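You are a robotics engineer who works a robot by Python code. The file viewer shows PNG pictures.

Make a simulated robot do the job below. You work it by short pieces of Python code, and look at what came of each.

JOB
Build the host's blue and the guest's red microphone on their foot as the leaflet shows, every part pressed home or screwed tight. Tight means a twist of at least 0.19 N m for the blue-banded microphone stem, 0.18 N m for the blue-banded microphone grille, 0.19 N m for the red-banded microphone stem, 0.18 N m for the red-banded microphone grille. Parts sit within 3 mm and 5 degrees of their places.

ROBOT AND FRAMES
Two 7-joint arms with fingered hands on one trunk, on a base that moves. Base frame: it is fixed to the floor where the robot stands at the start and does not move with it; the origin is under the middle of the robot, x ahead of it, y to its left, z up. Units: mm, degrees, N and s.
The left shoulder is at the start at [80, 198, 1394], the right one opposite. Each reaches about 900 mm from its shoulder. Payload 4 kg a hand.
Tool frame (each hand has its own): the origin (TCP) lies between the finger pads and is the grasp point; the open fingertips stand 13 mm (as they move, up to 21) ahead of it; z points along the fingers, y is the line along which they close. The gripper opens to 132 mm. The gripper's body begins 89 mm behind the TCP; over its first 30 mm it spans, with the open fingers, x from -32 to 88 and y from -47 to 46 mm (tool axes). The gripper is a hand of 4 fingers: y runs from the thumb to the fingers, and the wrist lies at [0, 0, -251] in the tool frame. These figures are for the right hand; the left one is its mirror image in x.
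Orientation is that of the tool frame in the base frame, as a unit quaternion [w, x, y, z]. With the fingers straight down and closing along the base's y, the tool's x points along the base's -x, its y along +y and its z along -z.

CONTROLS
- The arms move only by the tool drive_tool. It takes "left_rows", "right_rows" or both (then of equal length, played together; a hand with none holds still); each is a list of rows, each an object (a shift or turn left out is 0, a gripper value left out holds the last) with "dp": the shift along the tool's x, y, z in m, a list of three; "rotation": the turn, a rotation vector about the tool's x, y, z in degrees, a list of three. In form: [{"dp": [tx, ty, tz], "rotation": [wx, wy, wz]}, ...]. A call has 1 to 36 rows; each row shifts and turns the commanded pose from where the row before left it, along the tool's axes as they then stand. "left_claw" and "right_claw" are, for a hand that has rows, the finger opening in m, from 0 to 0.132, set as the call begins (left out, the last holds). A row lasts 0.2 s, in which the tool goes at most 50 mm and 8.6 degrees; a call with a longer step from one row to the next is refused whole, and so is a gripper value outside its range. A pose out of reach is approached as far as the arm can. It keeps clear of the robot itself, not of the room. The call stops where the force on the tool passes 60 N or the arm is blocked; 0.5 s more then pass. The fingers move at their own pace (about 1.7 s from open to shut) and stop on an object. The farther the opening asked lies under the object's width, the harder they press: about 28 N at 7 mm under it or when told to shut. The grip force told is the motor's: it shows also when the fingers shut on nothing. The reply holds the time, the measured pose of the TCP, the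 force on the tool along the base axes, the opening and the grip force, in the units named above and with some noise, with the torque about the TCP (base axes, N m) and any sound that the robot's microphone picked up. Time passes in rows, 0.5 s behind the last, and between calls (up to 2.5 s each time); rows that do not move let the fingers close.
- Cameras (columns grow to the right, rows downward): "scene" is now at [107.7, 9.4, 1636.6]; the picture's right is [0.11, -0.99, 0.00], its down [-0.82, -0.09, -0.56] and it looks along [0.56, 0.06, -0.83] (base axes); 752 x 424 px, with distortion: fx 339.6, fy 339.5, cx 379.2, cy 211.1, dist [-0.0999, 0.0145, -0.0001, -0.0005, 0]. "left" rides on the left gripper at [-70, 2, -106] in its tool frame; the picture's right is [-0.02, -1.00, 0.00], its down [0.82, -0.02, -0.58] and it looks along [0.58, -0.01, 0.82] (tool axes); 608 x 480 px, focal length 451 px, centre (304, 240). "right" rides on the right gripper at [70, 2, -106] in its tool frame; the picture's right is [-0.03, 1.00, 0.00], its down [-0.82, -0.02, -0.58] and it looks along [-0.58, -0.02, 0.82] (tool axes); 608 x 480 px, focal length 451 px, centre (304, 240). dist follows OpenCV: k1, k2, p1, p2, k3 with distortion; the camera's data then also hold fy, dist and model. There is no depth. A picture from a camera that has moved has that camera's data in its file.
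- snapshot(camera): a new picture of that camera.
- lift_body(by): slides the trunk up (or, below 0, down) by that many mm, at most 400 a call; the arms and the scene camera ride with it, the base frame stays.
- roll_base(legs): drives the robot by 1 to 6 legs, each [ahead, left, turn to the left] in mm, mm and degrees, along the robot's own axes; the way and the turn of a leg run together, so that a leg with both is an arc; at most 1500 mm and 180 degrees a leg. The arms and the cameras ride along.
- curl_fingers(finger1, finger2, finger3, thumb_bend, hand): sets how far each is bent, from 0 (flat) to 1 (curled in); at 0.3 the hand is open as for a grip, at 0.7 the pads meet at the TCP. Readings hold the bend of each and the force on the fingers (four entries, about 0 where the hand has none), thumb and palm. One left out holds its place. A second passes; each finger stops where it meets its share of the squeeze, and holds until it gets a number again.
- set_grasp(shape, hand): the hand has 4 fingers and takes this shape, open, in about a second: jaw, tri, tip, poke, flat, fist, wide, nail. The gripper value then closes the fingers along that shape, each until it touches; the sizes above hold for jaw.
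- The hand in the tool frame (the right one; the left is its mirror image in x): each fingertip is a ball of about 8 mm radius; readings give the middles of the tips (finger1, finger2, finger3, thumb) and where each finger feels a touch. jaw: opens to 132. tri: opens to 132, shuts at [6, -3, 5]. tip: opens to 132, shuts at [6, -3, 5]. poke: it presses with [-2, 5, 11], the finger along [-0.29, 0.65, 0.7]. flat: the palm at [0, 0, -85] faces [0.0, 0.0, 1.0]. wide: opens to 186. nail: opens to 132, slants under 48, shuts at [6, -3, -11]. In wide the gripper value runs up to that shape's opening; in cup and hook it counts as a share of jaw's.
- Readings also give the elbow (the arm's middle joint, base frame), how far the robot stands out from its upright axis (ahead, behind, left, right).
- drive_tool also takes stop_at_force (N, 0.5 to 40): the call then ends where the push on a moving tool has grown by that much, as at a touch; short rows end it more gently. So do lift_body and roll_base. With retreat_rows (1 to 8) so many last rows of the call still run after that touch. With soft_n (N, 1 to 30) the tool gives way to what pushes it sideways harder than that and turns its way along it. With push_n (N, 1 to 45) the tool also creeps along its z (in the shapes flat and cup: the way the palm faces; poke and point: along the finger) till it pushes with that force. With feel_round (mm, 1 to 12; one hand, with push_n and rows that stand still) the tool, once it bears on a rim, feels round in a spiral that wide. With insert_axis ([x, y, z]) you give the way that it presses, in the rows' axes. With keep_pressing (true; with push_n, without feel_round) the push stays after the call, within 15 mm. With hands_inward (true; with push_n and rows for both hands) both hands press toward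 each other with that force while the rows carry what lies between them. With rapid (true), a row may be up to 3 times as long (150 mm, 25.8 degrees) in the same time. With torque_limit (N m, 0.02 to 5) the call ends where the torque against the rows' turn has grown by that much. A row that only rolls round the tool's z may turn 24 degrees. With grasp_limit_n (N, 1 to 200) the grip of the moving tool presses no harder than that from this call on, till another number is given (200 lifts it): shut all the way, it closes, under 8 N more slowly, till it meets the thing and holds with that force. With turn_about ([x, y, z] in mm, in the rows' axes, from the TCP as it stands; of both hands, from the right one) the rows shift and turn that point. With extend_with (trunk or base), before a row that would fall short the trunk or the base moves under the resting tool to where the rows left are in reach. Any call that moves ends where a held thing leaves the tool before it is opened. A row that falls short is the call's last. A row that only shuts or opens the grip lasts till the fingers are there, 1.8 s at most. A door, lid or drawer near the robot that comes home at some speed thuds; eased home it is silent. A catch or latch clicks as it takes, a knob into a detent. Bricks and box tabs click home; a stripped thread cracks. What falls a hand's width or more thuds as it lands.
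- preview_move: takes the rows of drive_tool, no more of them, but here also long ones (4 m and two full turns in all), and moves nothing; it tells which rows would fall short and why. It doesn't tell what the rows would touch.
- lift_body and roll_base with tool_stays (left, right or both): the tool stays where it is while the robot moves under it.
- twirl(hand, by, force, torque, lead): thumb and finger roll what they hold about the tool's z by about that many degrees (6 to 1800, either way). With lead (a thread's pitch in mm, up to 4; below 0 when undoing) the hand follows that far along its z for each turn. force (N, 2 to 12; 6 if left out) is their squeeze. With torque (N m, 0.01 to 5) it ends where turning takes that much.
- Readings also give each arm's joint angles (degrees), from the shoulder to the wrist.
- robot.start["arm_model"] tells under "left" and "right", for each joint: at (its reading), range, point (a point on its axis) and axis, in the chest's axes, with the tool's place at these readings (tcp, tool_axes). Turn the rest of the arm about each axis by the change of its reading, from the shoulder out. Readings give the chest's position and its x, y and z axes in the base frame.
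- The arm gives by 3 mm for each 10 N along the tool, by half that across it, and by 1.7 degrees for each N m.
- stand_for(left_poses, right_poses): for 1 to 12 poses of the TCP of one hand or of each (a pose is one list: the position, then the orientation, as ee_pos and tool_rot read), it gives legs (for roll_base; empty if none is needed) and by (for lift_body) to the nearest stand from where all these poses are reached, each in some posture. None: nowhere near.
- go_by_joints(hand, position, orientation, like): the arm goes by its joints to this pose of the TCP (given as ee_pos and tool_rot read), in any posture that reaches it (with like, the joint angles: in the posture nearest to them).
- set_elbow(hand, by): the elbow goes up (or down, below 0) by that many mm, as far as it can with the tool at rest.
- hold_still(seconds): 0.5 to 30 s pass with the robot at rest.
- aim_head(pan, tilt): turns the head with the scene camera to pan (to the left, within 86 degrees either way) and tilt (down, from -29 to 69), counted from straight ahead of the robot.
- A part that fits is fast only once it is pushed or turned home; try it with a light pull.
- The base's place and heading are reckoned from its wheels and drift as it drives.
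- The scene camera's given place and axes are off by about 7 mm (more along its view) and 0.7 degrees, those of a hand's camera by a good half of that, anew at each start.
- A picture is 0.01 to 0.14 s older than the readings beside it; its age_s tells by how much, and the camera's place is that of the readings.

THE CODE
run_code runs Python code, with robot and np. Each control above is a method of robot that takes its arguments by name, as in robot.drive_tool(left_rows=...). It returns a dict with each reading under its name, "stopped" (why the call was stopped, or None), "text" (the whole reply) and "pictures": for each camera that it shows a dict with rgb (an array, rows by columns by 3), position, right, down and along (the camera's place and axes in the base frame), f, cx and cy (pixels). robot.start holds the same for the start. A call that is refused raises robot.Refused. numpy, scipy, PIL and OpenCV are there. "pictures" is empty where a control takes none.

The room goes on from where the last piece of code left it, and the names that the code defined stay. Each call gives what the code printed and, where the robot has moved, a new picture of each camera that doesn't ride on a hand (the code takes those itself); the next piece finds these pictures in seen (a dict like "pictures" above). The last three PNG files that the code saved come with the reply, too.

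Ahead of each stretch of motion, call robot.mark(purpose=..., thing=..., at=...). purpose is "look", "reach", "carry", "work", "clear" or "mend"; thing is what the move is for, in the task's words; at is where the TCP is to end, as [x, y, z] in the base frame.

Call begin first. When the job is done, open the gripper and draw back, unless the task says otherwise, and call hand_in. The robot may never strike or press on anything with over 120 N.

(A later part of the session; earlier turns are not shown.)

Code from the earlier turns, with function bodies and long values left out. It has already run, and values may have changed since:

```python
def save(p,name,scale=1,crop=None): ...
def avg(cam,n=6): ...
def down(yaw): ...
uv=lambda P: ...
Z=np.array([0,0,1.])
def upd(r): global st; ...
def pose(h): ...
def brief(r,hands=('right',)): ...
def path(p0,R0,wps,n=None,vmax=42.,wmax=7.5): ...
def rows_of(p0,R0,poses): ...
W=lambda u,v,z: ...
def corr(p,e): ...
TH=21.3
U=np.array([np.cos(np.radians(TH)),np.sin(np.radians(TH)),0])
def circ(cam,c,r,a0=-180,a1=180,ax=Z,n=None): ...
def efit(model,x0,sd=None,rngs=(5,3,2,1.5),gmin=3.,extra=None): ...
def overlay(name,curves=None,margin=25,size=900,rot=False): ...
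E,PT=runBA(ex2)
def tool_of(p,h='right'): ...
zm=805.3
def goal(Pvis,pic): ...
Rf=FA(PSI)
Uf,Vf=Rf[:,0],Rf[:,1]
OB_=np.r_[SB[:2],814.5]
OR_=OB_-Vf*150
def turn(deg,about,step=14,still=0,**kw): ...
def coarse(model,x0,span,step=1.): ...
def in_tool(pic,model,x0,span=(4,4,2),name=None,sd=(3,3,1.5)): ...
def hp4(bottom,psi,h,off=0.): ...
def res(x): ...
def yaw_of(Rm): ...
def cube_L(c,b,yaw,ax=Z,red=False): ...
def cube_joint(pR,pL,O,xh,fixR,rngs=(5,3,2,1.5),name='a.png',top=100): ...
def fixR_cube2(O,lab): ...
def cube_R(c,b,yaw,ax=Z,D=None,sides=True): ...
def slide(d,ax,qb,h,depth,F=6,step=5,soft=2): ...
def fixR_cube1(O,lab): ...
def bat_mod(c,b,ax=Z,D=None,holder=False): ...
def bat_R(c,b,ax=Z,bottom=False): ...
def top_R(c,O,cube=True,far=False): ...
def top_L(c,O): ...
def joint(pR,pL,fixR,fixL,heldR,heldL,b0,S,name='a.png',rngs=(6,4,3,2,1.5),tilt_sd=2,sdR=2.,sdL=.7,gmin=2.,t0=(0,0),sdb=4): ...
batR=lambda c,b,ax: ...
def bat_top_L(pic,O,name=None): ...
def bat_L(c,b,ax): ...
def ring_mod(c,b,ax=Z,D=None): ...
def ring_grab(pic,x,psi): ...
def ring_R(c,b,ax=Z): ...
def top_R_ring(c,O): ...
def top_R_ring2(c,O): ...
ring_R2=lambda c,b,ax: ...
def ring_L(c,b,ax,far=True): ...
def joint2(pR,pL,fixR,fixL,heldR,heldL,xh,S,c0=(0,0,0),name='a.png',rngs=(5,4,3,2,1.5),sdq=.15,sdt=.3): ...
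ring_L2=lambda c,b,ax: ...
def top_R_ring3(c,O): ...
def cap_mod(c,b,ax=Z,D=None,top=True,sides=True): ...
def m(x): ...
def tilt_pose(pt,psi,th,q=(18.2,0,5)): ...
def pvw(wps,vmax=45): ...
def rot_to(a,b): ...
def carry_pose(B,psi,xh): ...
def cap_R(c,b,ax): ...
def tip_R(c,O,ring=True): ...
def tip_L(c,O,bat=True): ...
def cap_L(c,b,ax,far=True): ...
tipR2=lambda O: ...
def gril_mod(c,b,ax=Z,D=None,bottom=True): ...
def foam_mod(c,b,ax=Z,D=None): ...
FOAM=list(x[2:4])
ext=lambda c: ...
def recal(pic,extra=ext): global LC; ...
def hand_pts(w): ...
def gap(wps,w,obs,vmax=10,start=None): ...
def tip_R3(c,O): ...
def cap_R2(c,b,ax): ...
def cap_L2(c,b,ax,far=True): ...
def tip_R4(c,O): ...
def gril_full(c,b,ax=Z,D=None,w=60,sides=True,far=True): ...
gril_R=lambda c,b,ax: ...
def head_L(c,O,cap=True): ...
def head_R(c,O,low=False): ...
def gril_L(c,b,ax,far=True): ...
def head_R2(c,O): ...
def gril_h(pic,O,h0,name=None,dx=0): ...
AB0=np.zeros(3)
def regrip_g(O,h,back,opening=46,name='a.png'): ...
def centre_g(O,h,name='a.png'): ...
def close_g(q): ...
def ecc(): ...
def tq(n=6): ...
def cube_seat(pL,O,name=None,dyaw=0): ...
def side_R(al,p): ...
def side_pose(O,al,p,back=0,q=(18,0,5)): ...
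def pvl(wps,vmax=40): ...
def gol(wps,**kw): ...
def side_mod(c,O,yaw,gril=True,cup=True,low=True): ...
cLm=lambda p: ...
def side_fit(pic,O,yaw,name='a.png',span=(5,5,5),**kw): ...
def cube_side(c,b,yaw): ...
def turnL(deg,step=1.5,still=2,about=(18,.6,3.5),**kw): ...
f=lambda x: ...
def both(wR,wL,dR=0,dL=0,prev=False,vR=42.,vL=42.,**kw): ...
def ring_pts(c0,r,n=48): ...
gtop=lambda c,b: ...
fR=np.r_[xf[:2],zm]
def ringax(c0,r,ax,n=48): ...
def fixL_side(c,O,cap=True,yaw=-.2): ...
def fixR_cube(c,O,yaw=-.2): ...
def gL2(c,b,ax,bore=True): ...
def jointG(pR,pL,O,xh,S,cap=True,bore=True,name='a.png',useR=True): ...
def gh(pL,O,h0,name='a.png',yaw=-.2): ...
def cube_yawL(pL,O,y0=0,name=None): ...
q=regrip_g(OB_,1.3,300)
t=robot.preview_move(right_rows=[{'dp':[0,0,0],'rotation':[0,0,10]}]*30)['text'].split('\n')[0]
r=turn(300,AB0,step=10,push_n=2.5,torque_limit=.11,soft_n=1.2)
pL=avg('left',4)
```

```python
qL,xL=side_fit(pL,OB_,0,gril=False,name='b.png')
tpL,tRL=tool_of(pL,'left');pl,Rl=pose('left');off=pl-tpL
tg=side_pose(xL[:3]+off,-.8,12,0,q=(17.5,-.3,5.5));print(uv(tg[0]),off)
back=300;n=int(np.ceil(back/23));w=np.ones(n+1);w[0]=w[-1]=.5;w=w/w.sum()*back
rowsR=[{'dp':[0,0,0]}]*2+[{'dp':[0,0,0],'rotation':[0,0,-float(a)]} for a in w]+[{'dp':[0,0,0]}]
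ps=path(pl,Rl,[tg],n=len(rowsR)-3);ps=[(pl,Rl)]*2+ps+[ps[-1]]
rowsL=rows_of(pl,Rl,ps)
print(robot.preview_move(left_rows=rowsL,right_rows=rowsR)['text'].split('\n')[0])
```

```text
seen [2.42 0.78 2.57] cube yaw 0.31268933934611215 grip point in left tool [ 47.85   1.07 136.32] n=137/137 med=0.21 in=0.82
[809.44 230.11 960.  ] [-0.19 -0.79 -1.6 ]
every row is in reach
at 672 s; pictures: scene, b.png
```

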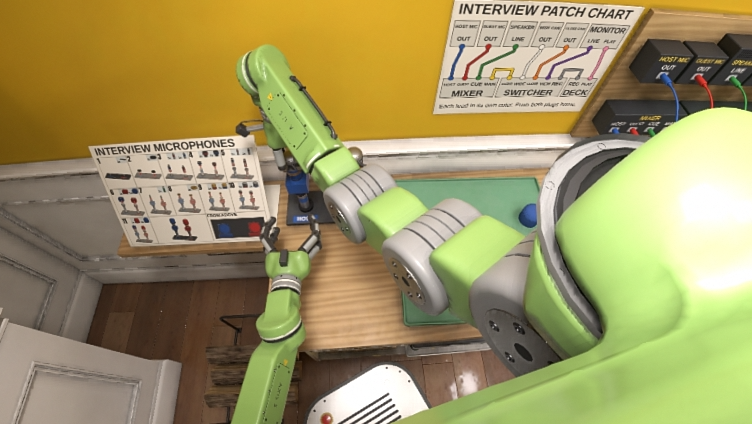

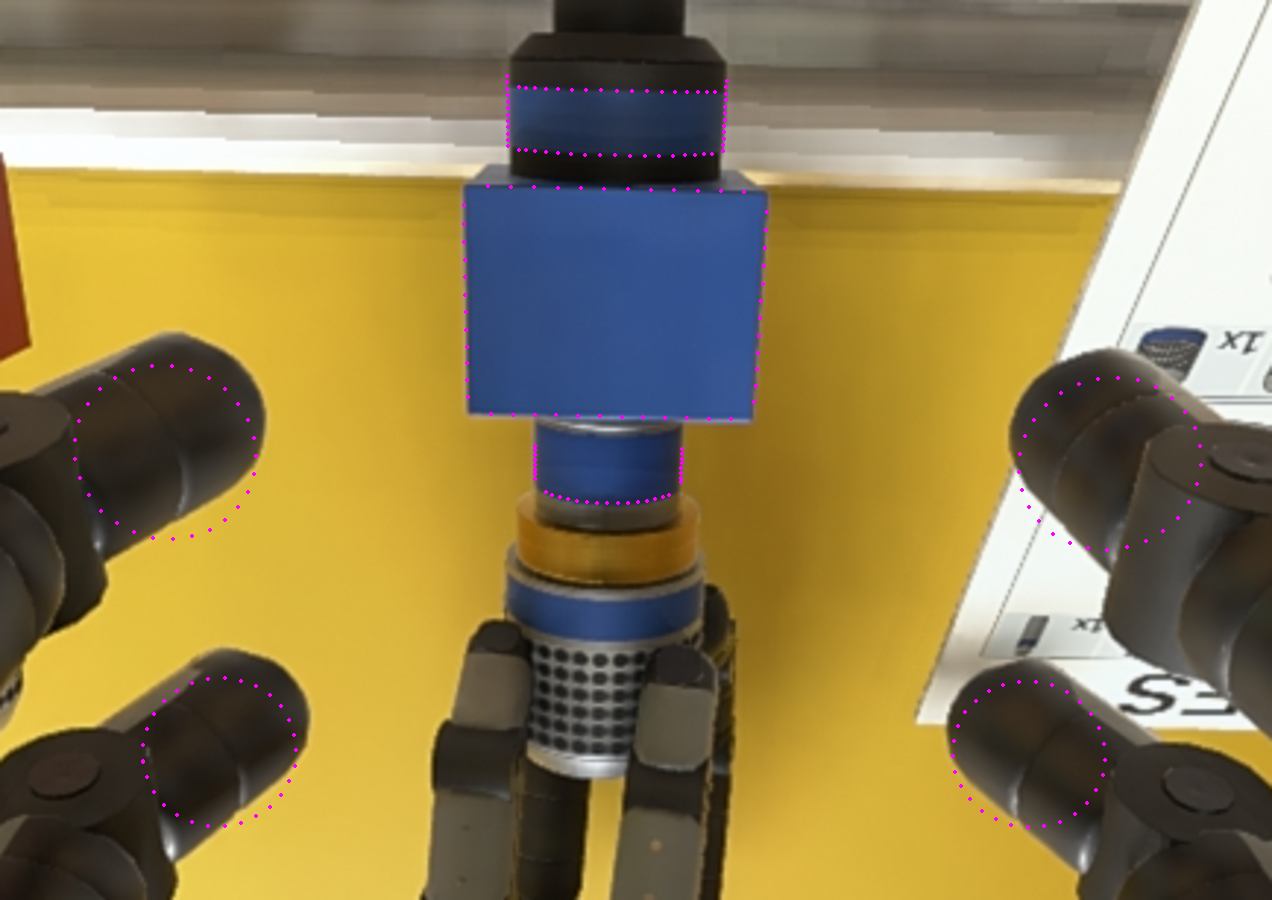

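```python
robot.mark(purpose='reach',thing='blue-banded microphone body (to hold it while the grille is tightened)',at=tg[0].round(1).tolist())
r=upd(robot.drive_tool(left_rows=rowsL,right_rows=rowsR,right_claw=.046));brief(r,('left','right'))
pL=avg('left',4);qL,xL=side_fit(pL,OB_,0,gril=False,name='b.png');cube_yawL(pL,OB_)
q=centre_g(OB_,.5)
```

```text
t=678.3 stop=None
 left p=[672.  508.5 959.8] z=[ 91.4  34.8 -20.8] yaw=-160.3 F=[0.1, 0.0, -0.1] T=[-0.02, -0.02, -0.01] w=72.0 g=0.2 q=[-33, 17, -10, 72, -75, -8, -9]
 right p=[ 675.3  511.3 1024.2] z=[  -0.1    0.6 -100. ] yaw=-118.6 F=[0.3, 0.0, -0.7] T=[0.0, 0.02, -0.01] w=47.9 g=0.1 q=[-7, 31, 41, 26, 138, 122, -140]
  left joints allow a turn about the tool's z of: [250.0, -180.0] | right joints allow a turn about the tool's z of: [320.0, -40.0] | stops so far: 1
seen [1.99 1.17 1.74] cube yaw -0.288012382738395 grip point in left tool [17.01 -1.13  4.57] n=120/137 med=0.27 in=0.67
cube [  2.7    1.14 110.56] yaw 0.1 n=72/72 med=0.22 in=0.83
grip point in tool [-1.29 -0.18  0.  ] n=72/72 med=0.25 in=0.78
at 678 s; pictures: scene, b.png, a.png
```

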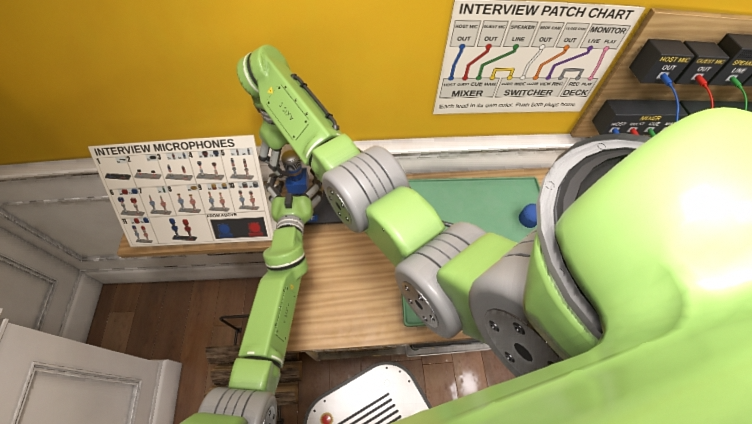

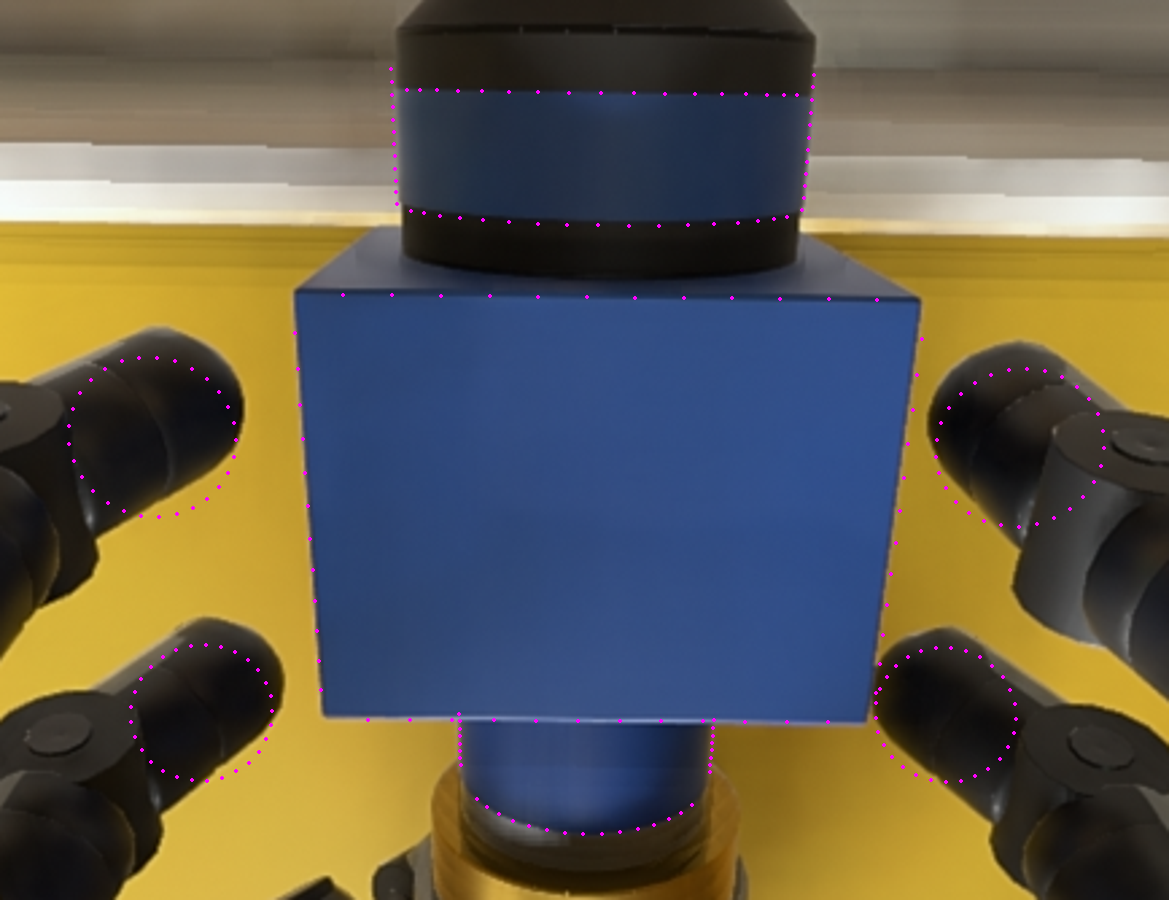

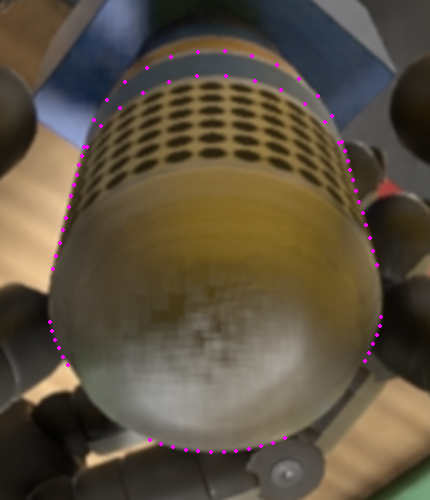

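```python
r=upd(robot.drive_tool(left_rows=[{'dp':[0,-.0009,.0019]}]+[{'dp':[0,0,0]}]*8,left_claw=0.0,grasp_limit_n=200));brief(r,('left',));print(r['left_finger forces'],r.get('left_touch'),r.get('left_mean force'))
pL=avg('left',3);cube_yawL(pL,OB_);save(pL,'b.png',1.2)
q=centre_g(OB_,.5)
```

```text
t=680.6 stop=None
 left p=[673.5 510.8 960.1] z=[ 91.5  34.6 -20.8] yaw=-159.9 F=[3.2, 1.9, 0.1] T=[0.01, 0.07, 0.02] w=38.2 g=28.1 q=[-32, 17, -10, 72, -77, -8, -8]
  left joints allow a turn about the tool's z of: [250.0, -180.0] | stops so far: 1
[17.8, 16.7, 17.0, 0.0, 17.7, 0.0] [[-18.3, 26.5, 5.7], [18.1, 14.1, 2.8], [18.1, -12.7, 3.9], [-18.1, -25.1, 5.7]] [0.2, 0.26, 0.19]
cube [  2.77  -0.41 110.24] yaw -0.2 n=72/72 med=0.27 in=0.76
grip point in tool [-1.93 -0.57 -0.02] n=70/72 med=0.34 in=0.71
at 681 s; pictures: scene, b.png, a.png
```

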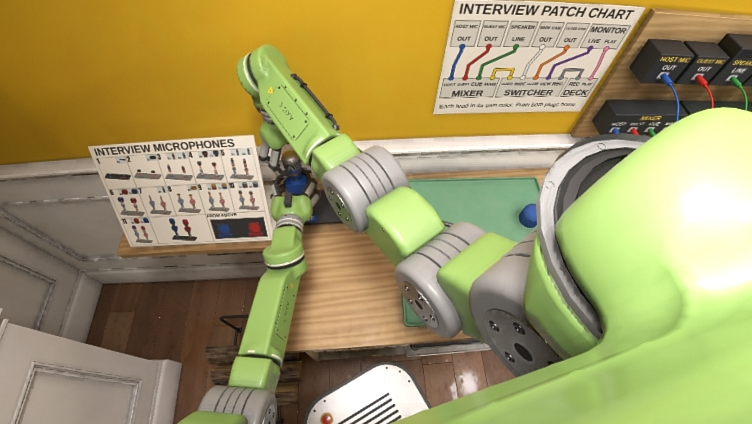

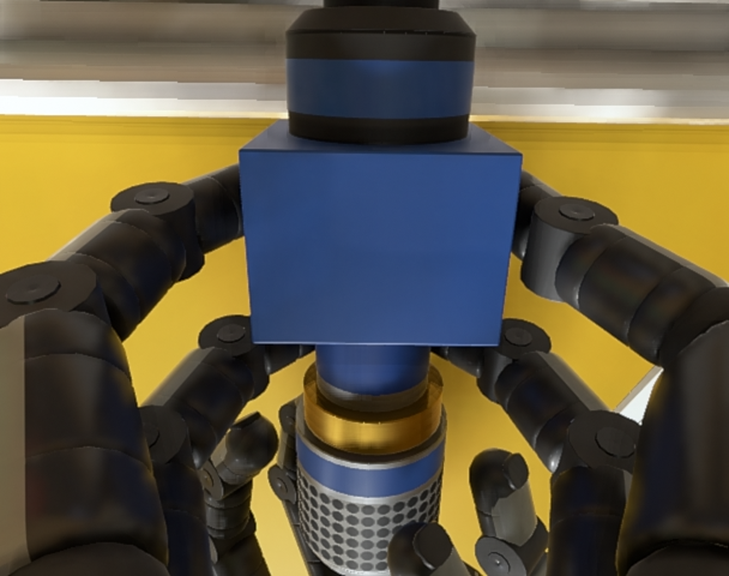

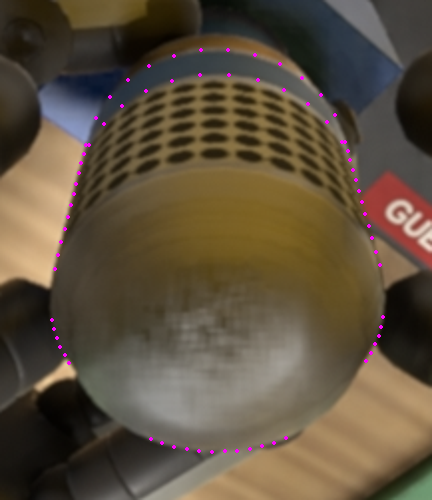

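```python
robot.mark(purpose='work',thing='blue-banded microphone grille',at=[675,510.5,1027])
r=close_g(q);print(r['left_ft_force'])
assert min(r['right_finger forces'][i] for i in(0,1,2,4))>1
rows=[{'dp':[0,0,0],'rotation':[0,0,10]}]*12+[{'dp':[0,0,0],'rotation':[0,0,8]}]*2+[{'dp':[0,0,0],'rotation':[0,0,6]}]*22
t=robot.preview_move(right_rows=rows)['text'].split('\n')[0];print(t);assert t.startswith('every')
r=upd(robot.drive_tool(right_rows=rows,push_n=2.5,torque_limit=.11,soft_n=1.2));brief(r,('right','left'));print(r['right_finger forces'],r['left_finger forces'])
pL=avg('left',3);cube_yawL(pL,OB_);save(pL,'b.png',1.2)
```

```text
t=682.9 stop=None
 right p=[ 674.7  509.2 1023.8] z=[  -0.1    0.9 -100. ] yaw=-118.6 F=[1.0, 0.4, -1.4] T=[0.02, 0.02, -0.01] w=21.1 g=19.0 q=[-7, 30, 42, 27, 138, 122, -140]
  right joints allow a turn about the tool's z of: [320.0, -40.0] | stops so far: 1
  ff [19.2, 16.8, 16.8, 0.0, 15.9, 0.0]
[3.2, 1.6, 1.6]
every row is in reach
t=689.6 stop=stopped in row 30 (right hand): the torque grew by the amount asked; the commanded pose is now the measured one
 right p=[ 675.9  511.9 1023.3] z=[   0.6   -0.1 -100. ] yaw=14.4 F=[4.7, 0.4, -0.3] T=[-0.01, -0.03, 0.08] w=21.4 g=28.0 q=[-8, 40, 13, 53, 130, 134, 79]
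 left p=[676.8 511.4 959.3] z=[ 91.5  34.2 -21.4] yaw=-159.9 F=[-4.9, -1.6, 8.8] T=[-0.11, 0.4, -0.08] w=38.7 g=28.2 q=[-32, 18, -10, 71, -75, -8, -10]
  right joints allow a turn about the tool's z of: [90.0, -260.0] | stops so far: 1 | stopped in row 30 (right hand): the torque grew by the amount asked; the commanded pose is now the measured one
[29.2, 29.1, 29.8, 0.1, 28.0, 0.1] [28.7, 21.3, 22.5, 0.0, 29.9, 0.0]
cube [  4.81   0.42 110.5 ] yaw 0.2 n=72/72 med=0.21 in=0.96
at 690 s; pictures: scene, b.png
```

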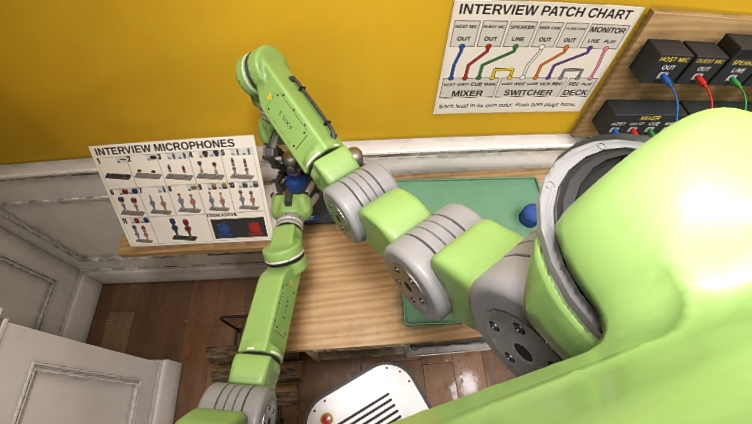

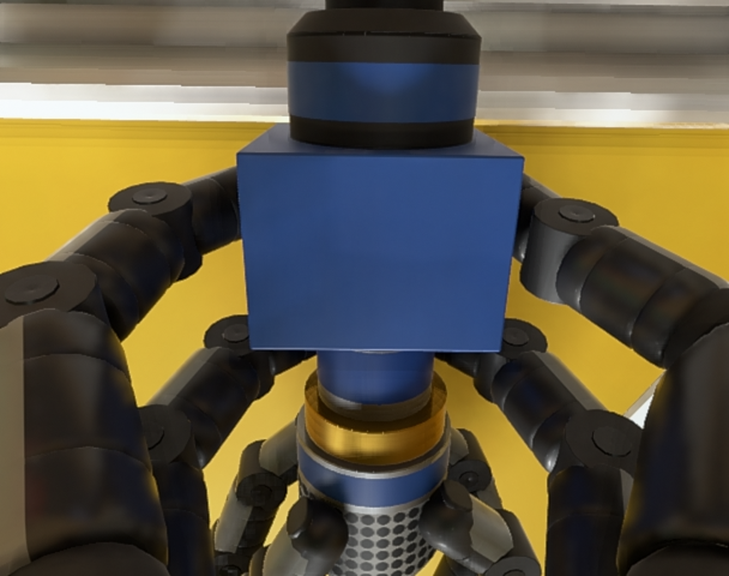

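```python
r=turn(12,AB0,step=1.5,still=2,torque_limit=.2)
print(r['left_wrist_torque'],r['left_ft_force'],r.get('left_mean force'),r['left_finger forces'])
```

```text
t=693.7 stop=None
 right p=[ 675.8  511.7 1023.3] z=[   0.6    0.  -100. ] yaw=2.7 F=[4.5, 0.7, -0.8] T=[0.0, -0.01, 0.22] w=21.4 g=28.0 q=[-8, 40, 12, 54, 129, 135, 91]
  right joints allow a turn about the tool's z of: [80.0, -270.0] | stops so far: 1
  axial torque 0.220 axis at [ 675.8  511.7 1023.3] [31.0, 29.0, 32.9, 0.1, 28.9, 0.0]
[-0.16, 0.34, -0.15] [-5.5, -0.7, 10.4] [-5.74, -0.8, 9.33] [29.1, 21.2, 23.1, 0.0, 30.1, 0.0]
at 694 s; pictures: scene
```

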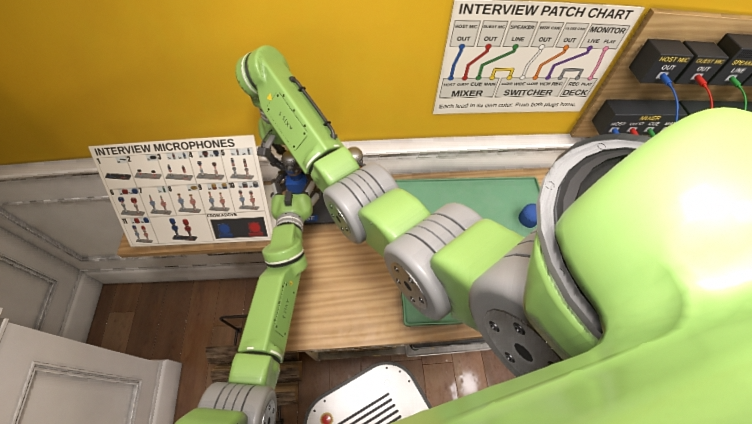

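```python
r=turn(7.5,AB0,step=1.5,still=2,torque_limit=.14)
print(r['left_wrist_torque'],r['left_ft_force'],r.get('left_mean force'),r['left_finger forces'],r.get('right_mean force'))
pL=avg('left',3);cube_yawL(pL,OB_);save(pL,'b.png',1.2)
```

```text
t=696.0 stop=None
 right p=[ 675.8  511.6 1023.3] z=[   0.8   -0.2 -100. ] yaw=-4.5 F=[2.8, 0.8, 0.1] T=[0.02, -0.02, 0.29] w=21.2 g=27.9 q=[-8, 41, 11, 55, 129, 135, 98]
  right joints allow a turn about the tool's z of: [70.0, -280.0] | stops so far: 1
  axial torque 0.290 axis at [ 675.8  511.6 1023.3] [31.6, 30.3, 36.1, 0.0, 33.8, 0.0]
[-0.13, 0.44, -0.23] [-4.6, -0.2, 8.7] [-4.82, -0.52, 9.08] [29.2, 21.4, 23.7, 0.0, 30.3, 0.0] [2.92, 0.36, -0.12]
cube [  3.49   0.78 108.6 ] yaw -0.6 n=72/72 med=0.17 in=0.82
at 696 s; pictures: scene, b.png
```

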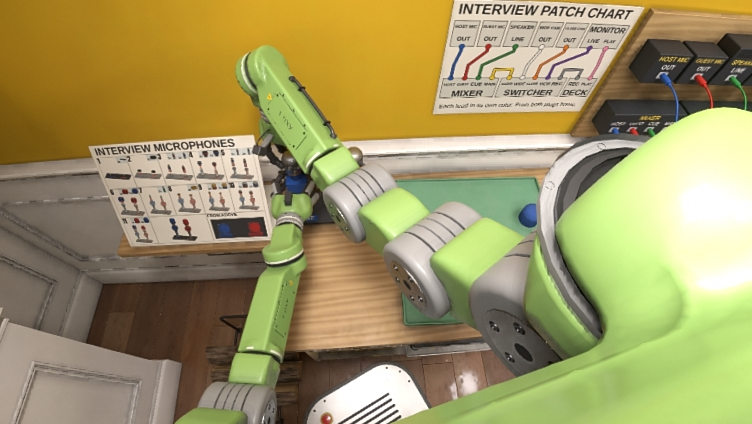

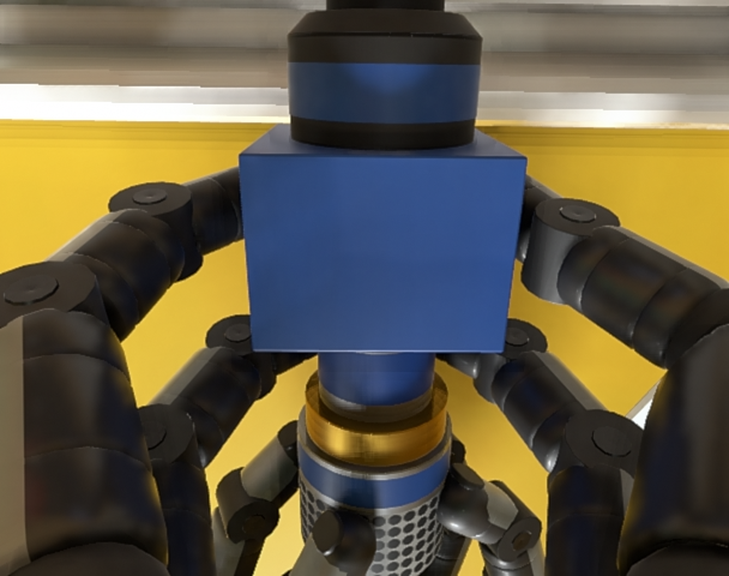

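```python
robot.mark(purpose='clear',thing='blue-banded microphone grille',at=[675.8,511.6,1024])
p,Rm=pose('left');d=Rm.T@np.array([-1.2,-.2,.5])/1000
r=upd(robot.drive_tool(left_rows=[{'dp':(d/2).tolist()}]*2+[{'dp':[0,0,0]}]*3,right_rows=[{'dp':[0,0,0]}]*5,right_claw=.054));brief(r,('left','right'));print(r.get('left_mean force'),r['left_finger forces'],r['right_finger forces'])
pL=avg('left',3);cube_yawL(pL,OB_);save(pL,'b.png',1.2)
sc=avg('scene',4);save(sc,'a.png',5,crop=(470,160,620,260))
```

```text
t=698.7 stop=None
 left p=[676.9 511.4 959.4] z=[ 91.5  33.9 -21.7] yaw=-160.1 F=[1.5, -0.4, 4.7] T=[-0.13, 0.33, -0.06] w=38.5 g=27.8 q=[-32, 18, -9, 71, -72, -8, -13]
 right p=[ 676.   511.4 1023. ] z=[   0.8   -0.2 -100. ] yaw=-4.8 F=[-0.9, -0.5, 0.4] T=[0.01, -0.03, -0.02] w=55.1 g=0.0 q=[-8, 41, 11, 55, 129, 135, 98]
  left joints allow a turn about the tool's z of: [250.0, -180.0] | right joints allow a turn about the tool's z of: [70.0, -280.0] | stops so far: 1
[1.13, -0.06, 4.98] [29.3, 21.6, 22.9, 0.0, 28.5, 0.0] [0.0, 0.1, 0.0, 0.0, 0.1, 0.1]
cube [  3.76  -0.01 109.69] yaw -0.2 n=72/72 med=0.20 in=0.89
at 699 s; pictures: scene, b.png, a.png
```

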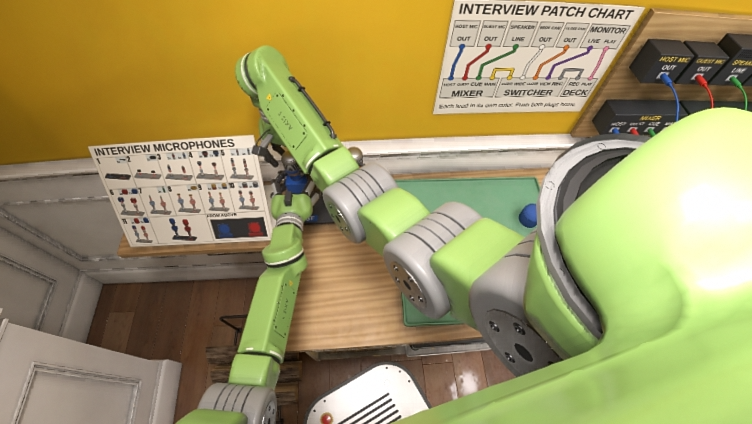

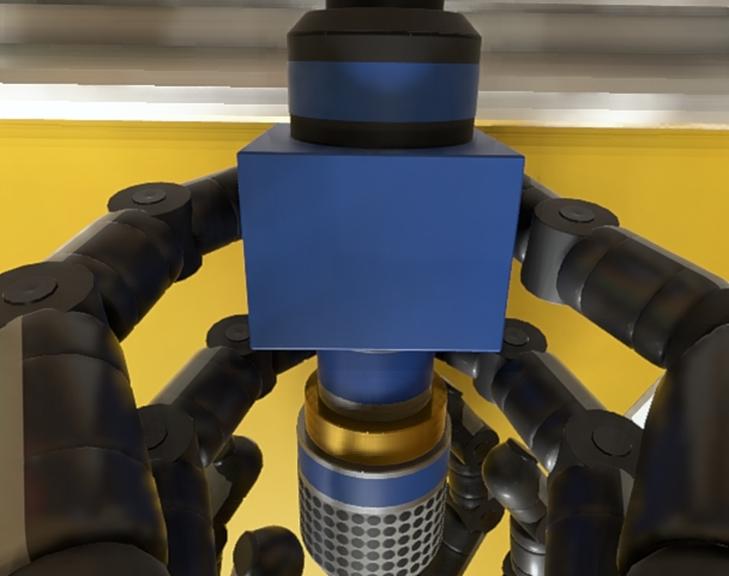

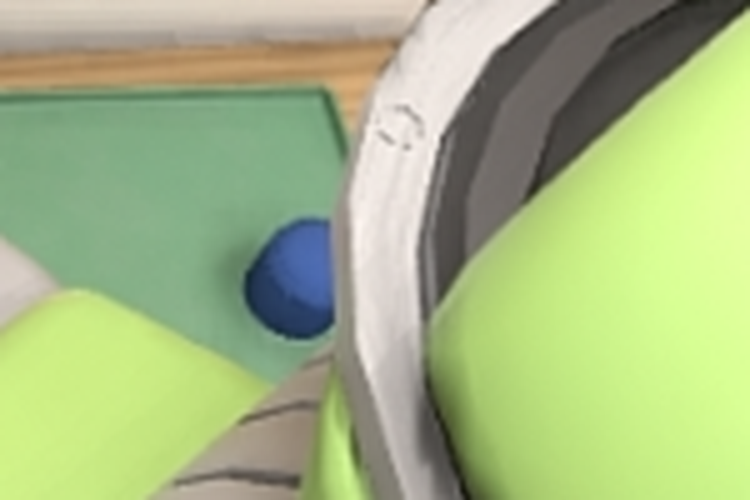

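```python
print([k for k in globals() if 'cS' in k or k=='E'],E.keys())
fB=W(720,-417,zm)
cs=corr(sc,E['scene']) if 'scene' in E else sc
curves=[(cs,circ(cs,fB,FOAM[0])),(cs,circ(cs,fB+Z*FOAM[1],FOAM[0]))]
overlay('a.png',curves,size=500)
p,Rm=pose('right');pl,Rl=pose('left')
pre=hp4(fB+Z*50,-55,31)
wR=[(p+Z*56,Rm),(W(790,150,1092),down(TH-32)),(W(750,-100,1050),down(TH-42)),(W(725,-350,950),down(TH-52)),pre]
mid=(OB_+OR_)/2
wL=[side_pose(OB_,-.8,12,70),side_pose(OB_-Vf*25,-.8,12,140),side_pose(mid,-.8,12,190)]
OB3={'foamR':(fR,28.6,60),'foamB':(fB,28.6,60),'micR':(OR_,37,150),'grR':(OR_,21.1,233),'grB':(OB_,21.1,233)}
print(gap(wR,70,OB3));a,b=both(wR,wL,dL=3,prev=True,vR=42)
for x,y in zip(a,b): print(uv(x[0]).round(),uv(y[0]).round(),end=' | ')
```

```text
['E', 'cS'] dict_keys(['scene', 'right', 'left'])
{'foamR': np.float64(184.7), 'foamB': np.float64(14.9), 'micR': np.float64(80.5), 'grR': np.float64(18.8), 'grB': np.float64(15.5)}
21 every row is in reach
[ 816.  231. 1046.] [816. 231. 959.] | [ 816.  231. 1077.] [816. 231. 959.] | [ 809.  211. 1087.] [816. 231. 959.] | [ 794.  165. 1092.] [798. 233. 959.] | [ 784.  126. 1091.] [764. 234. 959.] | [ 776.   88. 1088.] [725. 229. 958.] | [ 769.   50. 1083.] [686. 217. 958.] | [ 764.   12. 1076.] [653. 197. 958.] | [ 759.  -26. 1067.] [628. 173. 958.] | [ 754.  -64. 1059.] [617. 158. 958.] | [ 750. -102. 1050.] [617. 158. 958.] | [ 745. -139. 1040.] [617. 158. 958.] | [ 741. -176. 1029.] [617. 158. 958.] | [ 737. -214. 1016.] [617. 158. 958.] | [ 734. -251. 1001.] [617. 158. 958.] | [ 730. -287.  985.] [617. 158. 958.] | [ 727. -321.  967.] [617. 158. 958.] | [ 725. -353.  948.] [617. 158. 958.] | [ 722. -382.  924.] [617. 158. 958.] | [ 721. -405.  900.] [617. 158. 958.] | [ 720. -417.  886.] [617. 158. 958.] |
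at 699 s; pictures: scene, a.png
```

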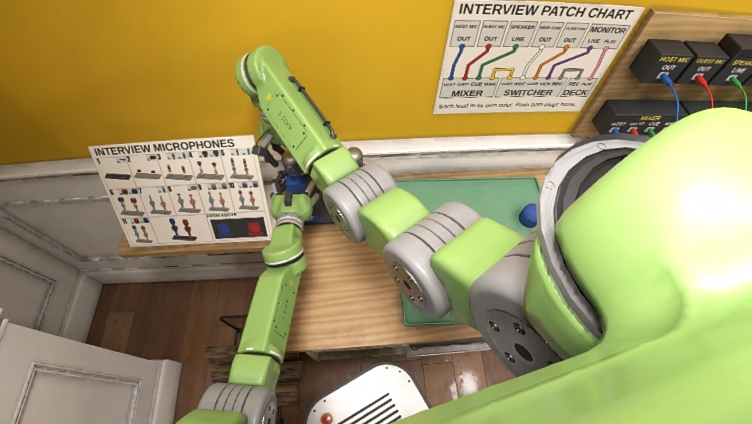

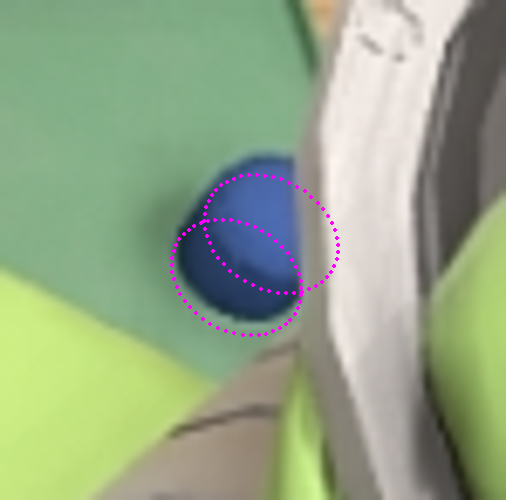

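```python
pre=hp4(fB+U*6+Z*56,-55,31)
wR=[(p+Z*58,Rm),(W(788,150,1095),down(TH-32)),(W(750,-100,1050),down(TH-42)),(W(728,-350,955),down(TH-52)),pre,]
robot.mark(purpose='reach',thing='blue foam windscreen',at=pre[0].round(1).tolist())
r=both(wR,wL,dL=3,vR=42,left_claw=.072,right_claw=.068)
pR=avg('right',3);pL=avg('left',3);save(pL,'b.png',1.5);save(pR,'c.png',1.2)
q,xf=in_tool(pR,lambda c,b:foam_mod(c,b),fB+U*6,span=(10,10,2),name='a.png');print(uv(xf))
```

```text
t=704.4 stop=None
 left p=[516.9 367.9 956.7] z=[ 91.5  34.8 -20.6] yaw=-159.4 F=[0.0, 0.4, -0.1] T=[-0.01, 0.03, -0.01] w=72.1 g=0.1 q=[-57, -12, -8, 100, -74, -36, 8]
 right p=[ 825.2 -124.9  890.5] z=[  -0.6   -0.  -100. ] yaw=-33.8 F=[0.6, 0.1, -0.5] T=[0.02, 0.04, 0.02] w=67.1 g=0.1 q=[66, 22, 32, 32, 147, 104, 71]
  left joints allow a turn about the tool's z of: [180.0, -160.0] | right joints allow a turn about the tool's z of: [100.0, -250.0] | stops so far: 1
seen at [ 830.91 -126.06  807.82] in tool [-3.91  2.37 83.11] n=56/56 med=0.15 in=0.98
[ 728.37 -419.28  807.82]
at 704 s; pictures: scene, b.png, c.png, a.png
```

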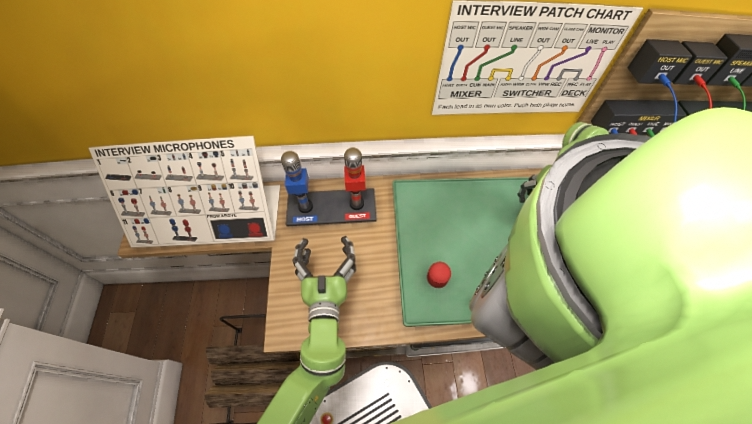

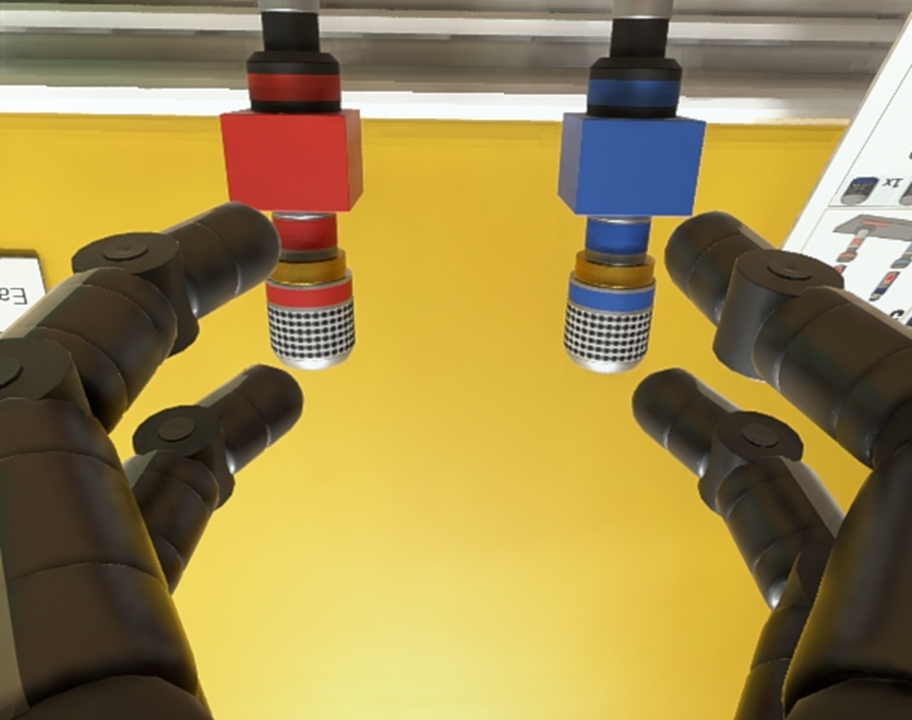

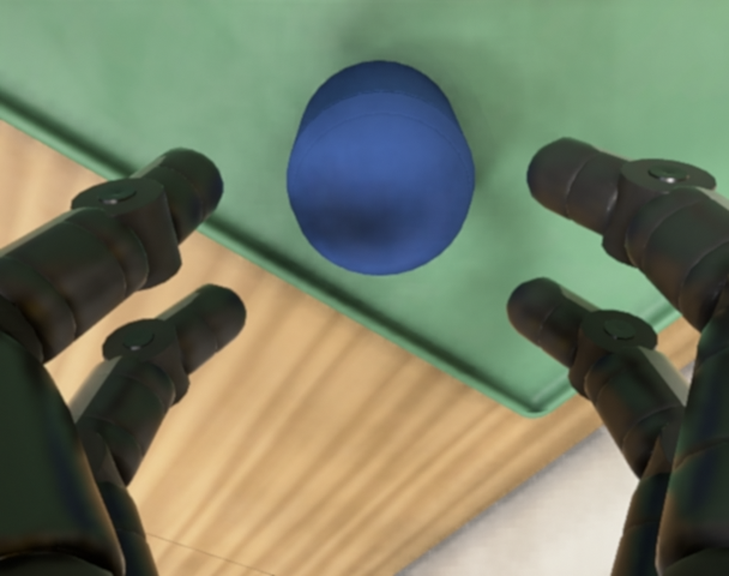

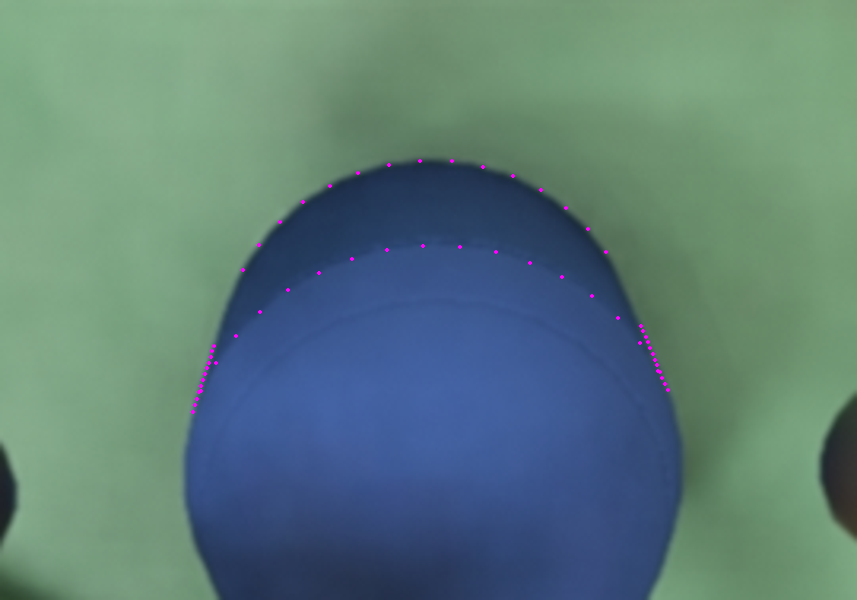

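```python
for O in (OB_,OR_):
    gh(pL,O,0,name=None)
sc=avg('scene',8);save(sc,'a.png',9,crop=(115,205,275,255));save(pL,'b.png',4,crop=(130,0,490,260))
```

```text
grille over ring -0.15 side 0.01 cam [-1.32  0.51 -3.21] n=37/37 med=0.14 in=0.97
grille over ring 2.89 side -0.02 cam [ 1.47 -0.28 -1.89] n=37/37 med=0.22 in=0.92
at 704 s; pictures: a.png, b.png
```

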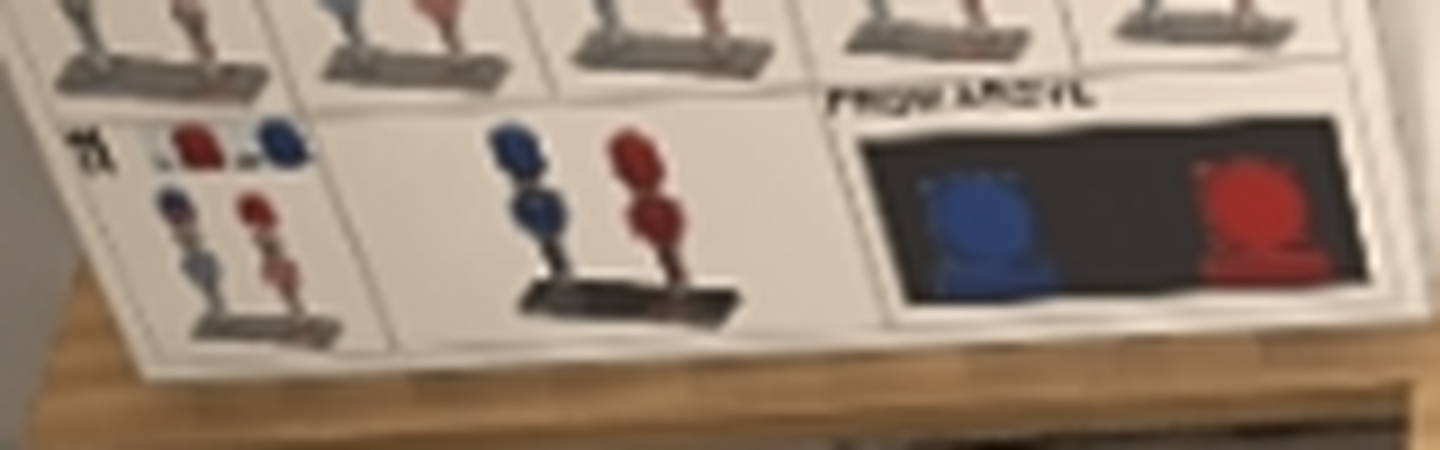

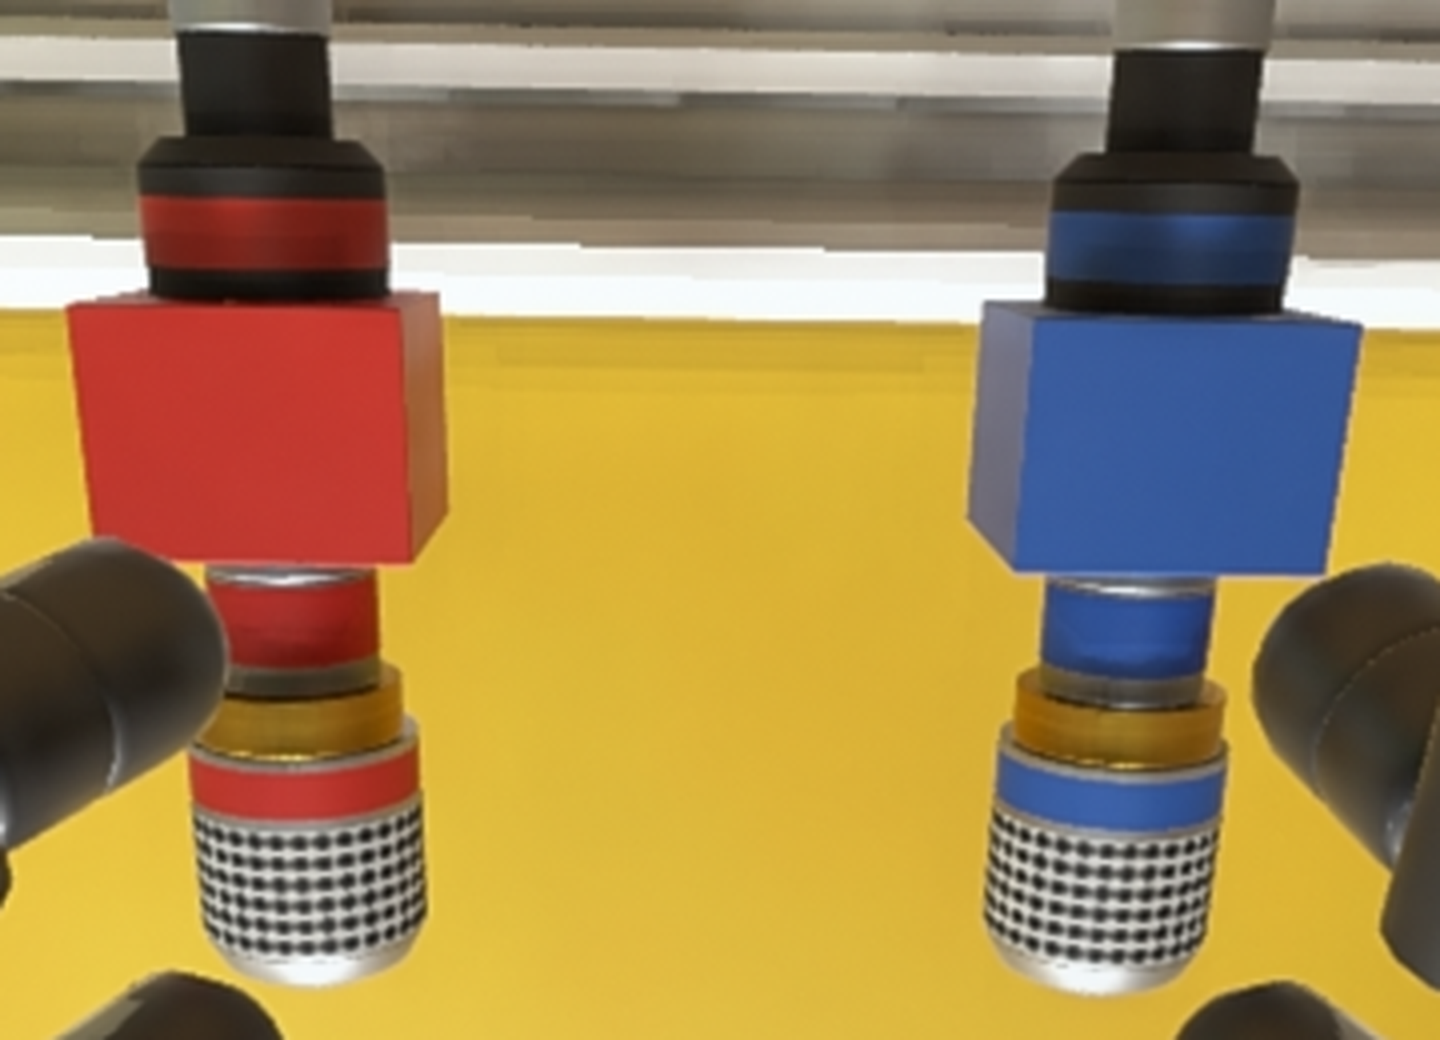

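```python
fB=np.r_[xf[:2],zm]
tp_,Rg=hp4(np.r_[xf[:2],zm+1],-55,31,off=-.4)
tgt=(goal(tp_,pR),Rg);p,Rm=pose('right')
ps=path(p,Rm,[(tgt[0]+Z*30,Rg),tgt],vmax=18);ps+=[ps[-1]]
robot.mark(purpose='reach',thing='blue foam windscreen',at=tgt[0].round(1).tolist())
r=upd(robot.drive_tool(right_rows=rows_of(p,Rm,ps),left_rows=[{'dp':[0,0,0]}]*len(ps),left_claw=.125));brief(r,('left','right'))
pR=avg('right',3);pL=avg('left',6);save(pL,'b.png',1.5)
q,xf2=in_tool(pR,lambda c,b:foam_mod(c,b),fB,span=(4,4,3),name='a.png');print(uv(xf2))
for O in (OB_,OR_):
    gh(pL,O,0,name='c.png')
```

```text
t=705.6 stop=None
 left p=[516.7 368.  956.8] z=[ 91.4  34.8 -20.7] yaw=-159.4 F=[0.3, -1.0, -0.2] T=[0.01, 0.0, -0.01] w=123.8 g=0.0 q=[-57, -13, -7, 102, -72, -36, 6]
 right p=[ 830.3 -125.9  836.8] z=[   0.1    0.2 -100. ] yaw=-33.7 F=[0.2, 0.1, -0.2] T=[0.01, 0.02, 0.0] w=67.1 g=0.1 q=[66, 29, 20, 28, 153, 92, 77]
  left joints allow a turn about the tool's z of: [180.0, -160.0] | right joints allow a turn about the tool's z of: [90.0, -250.0] | stops so far: 1
seen at [ 831.12 -125.7   806.32] in tool [-0.8  -0.26 29.69] n=56/56 med=0.13 in=0.91
[ 728.69 -419.02  806.32]
grille over ring -0.12 side 0.00 cam [-1.22  0.54 -3.18] n=37/37 med=0.14 in=1.00
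grille over ring -0.34 side -0.11 cam [ 1.16 -0.2  -2.  ] n=37/37 med=0.15 in=0.97
at 706 s; pictures: scene, b.png, a.png, c.png
```

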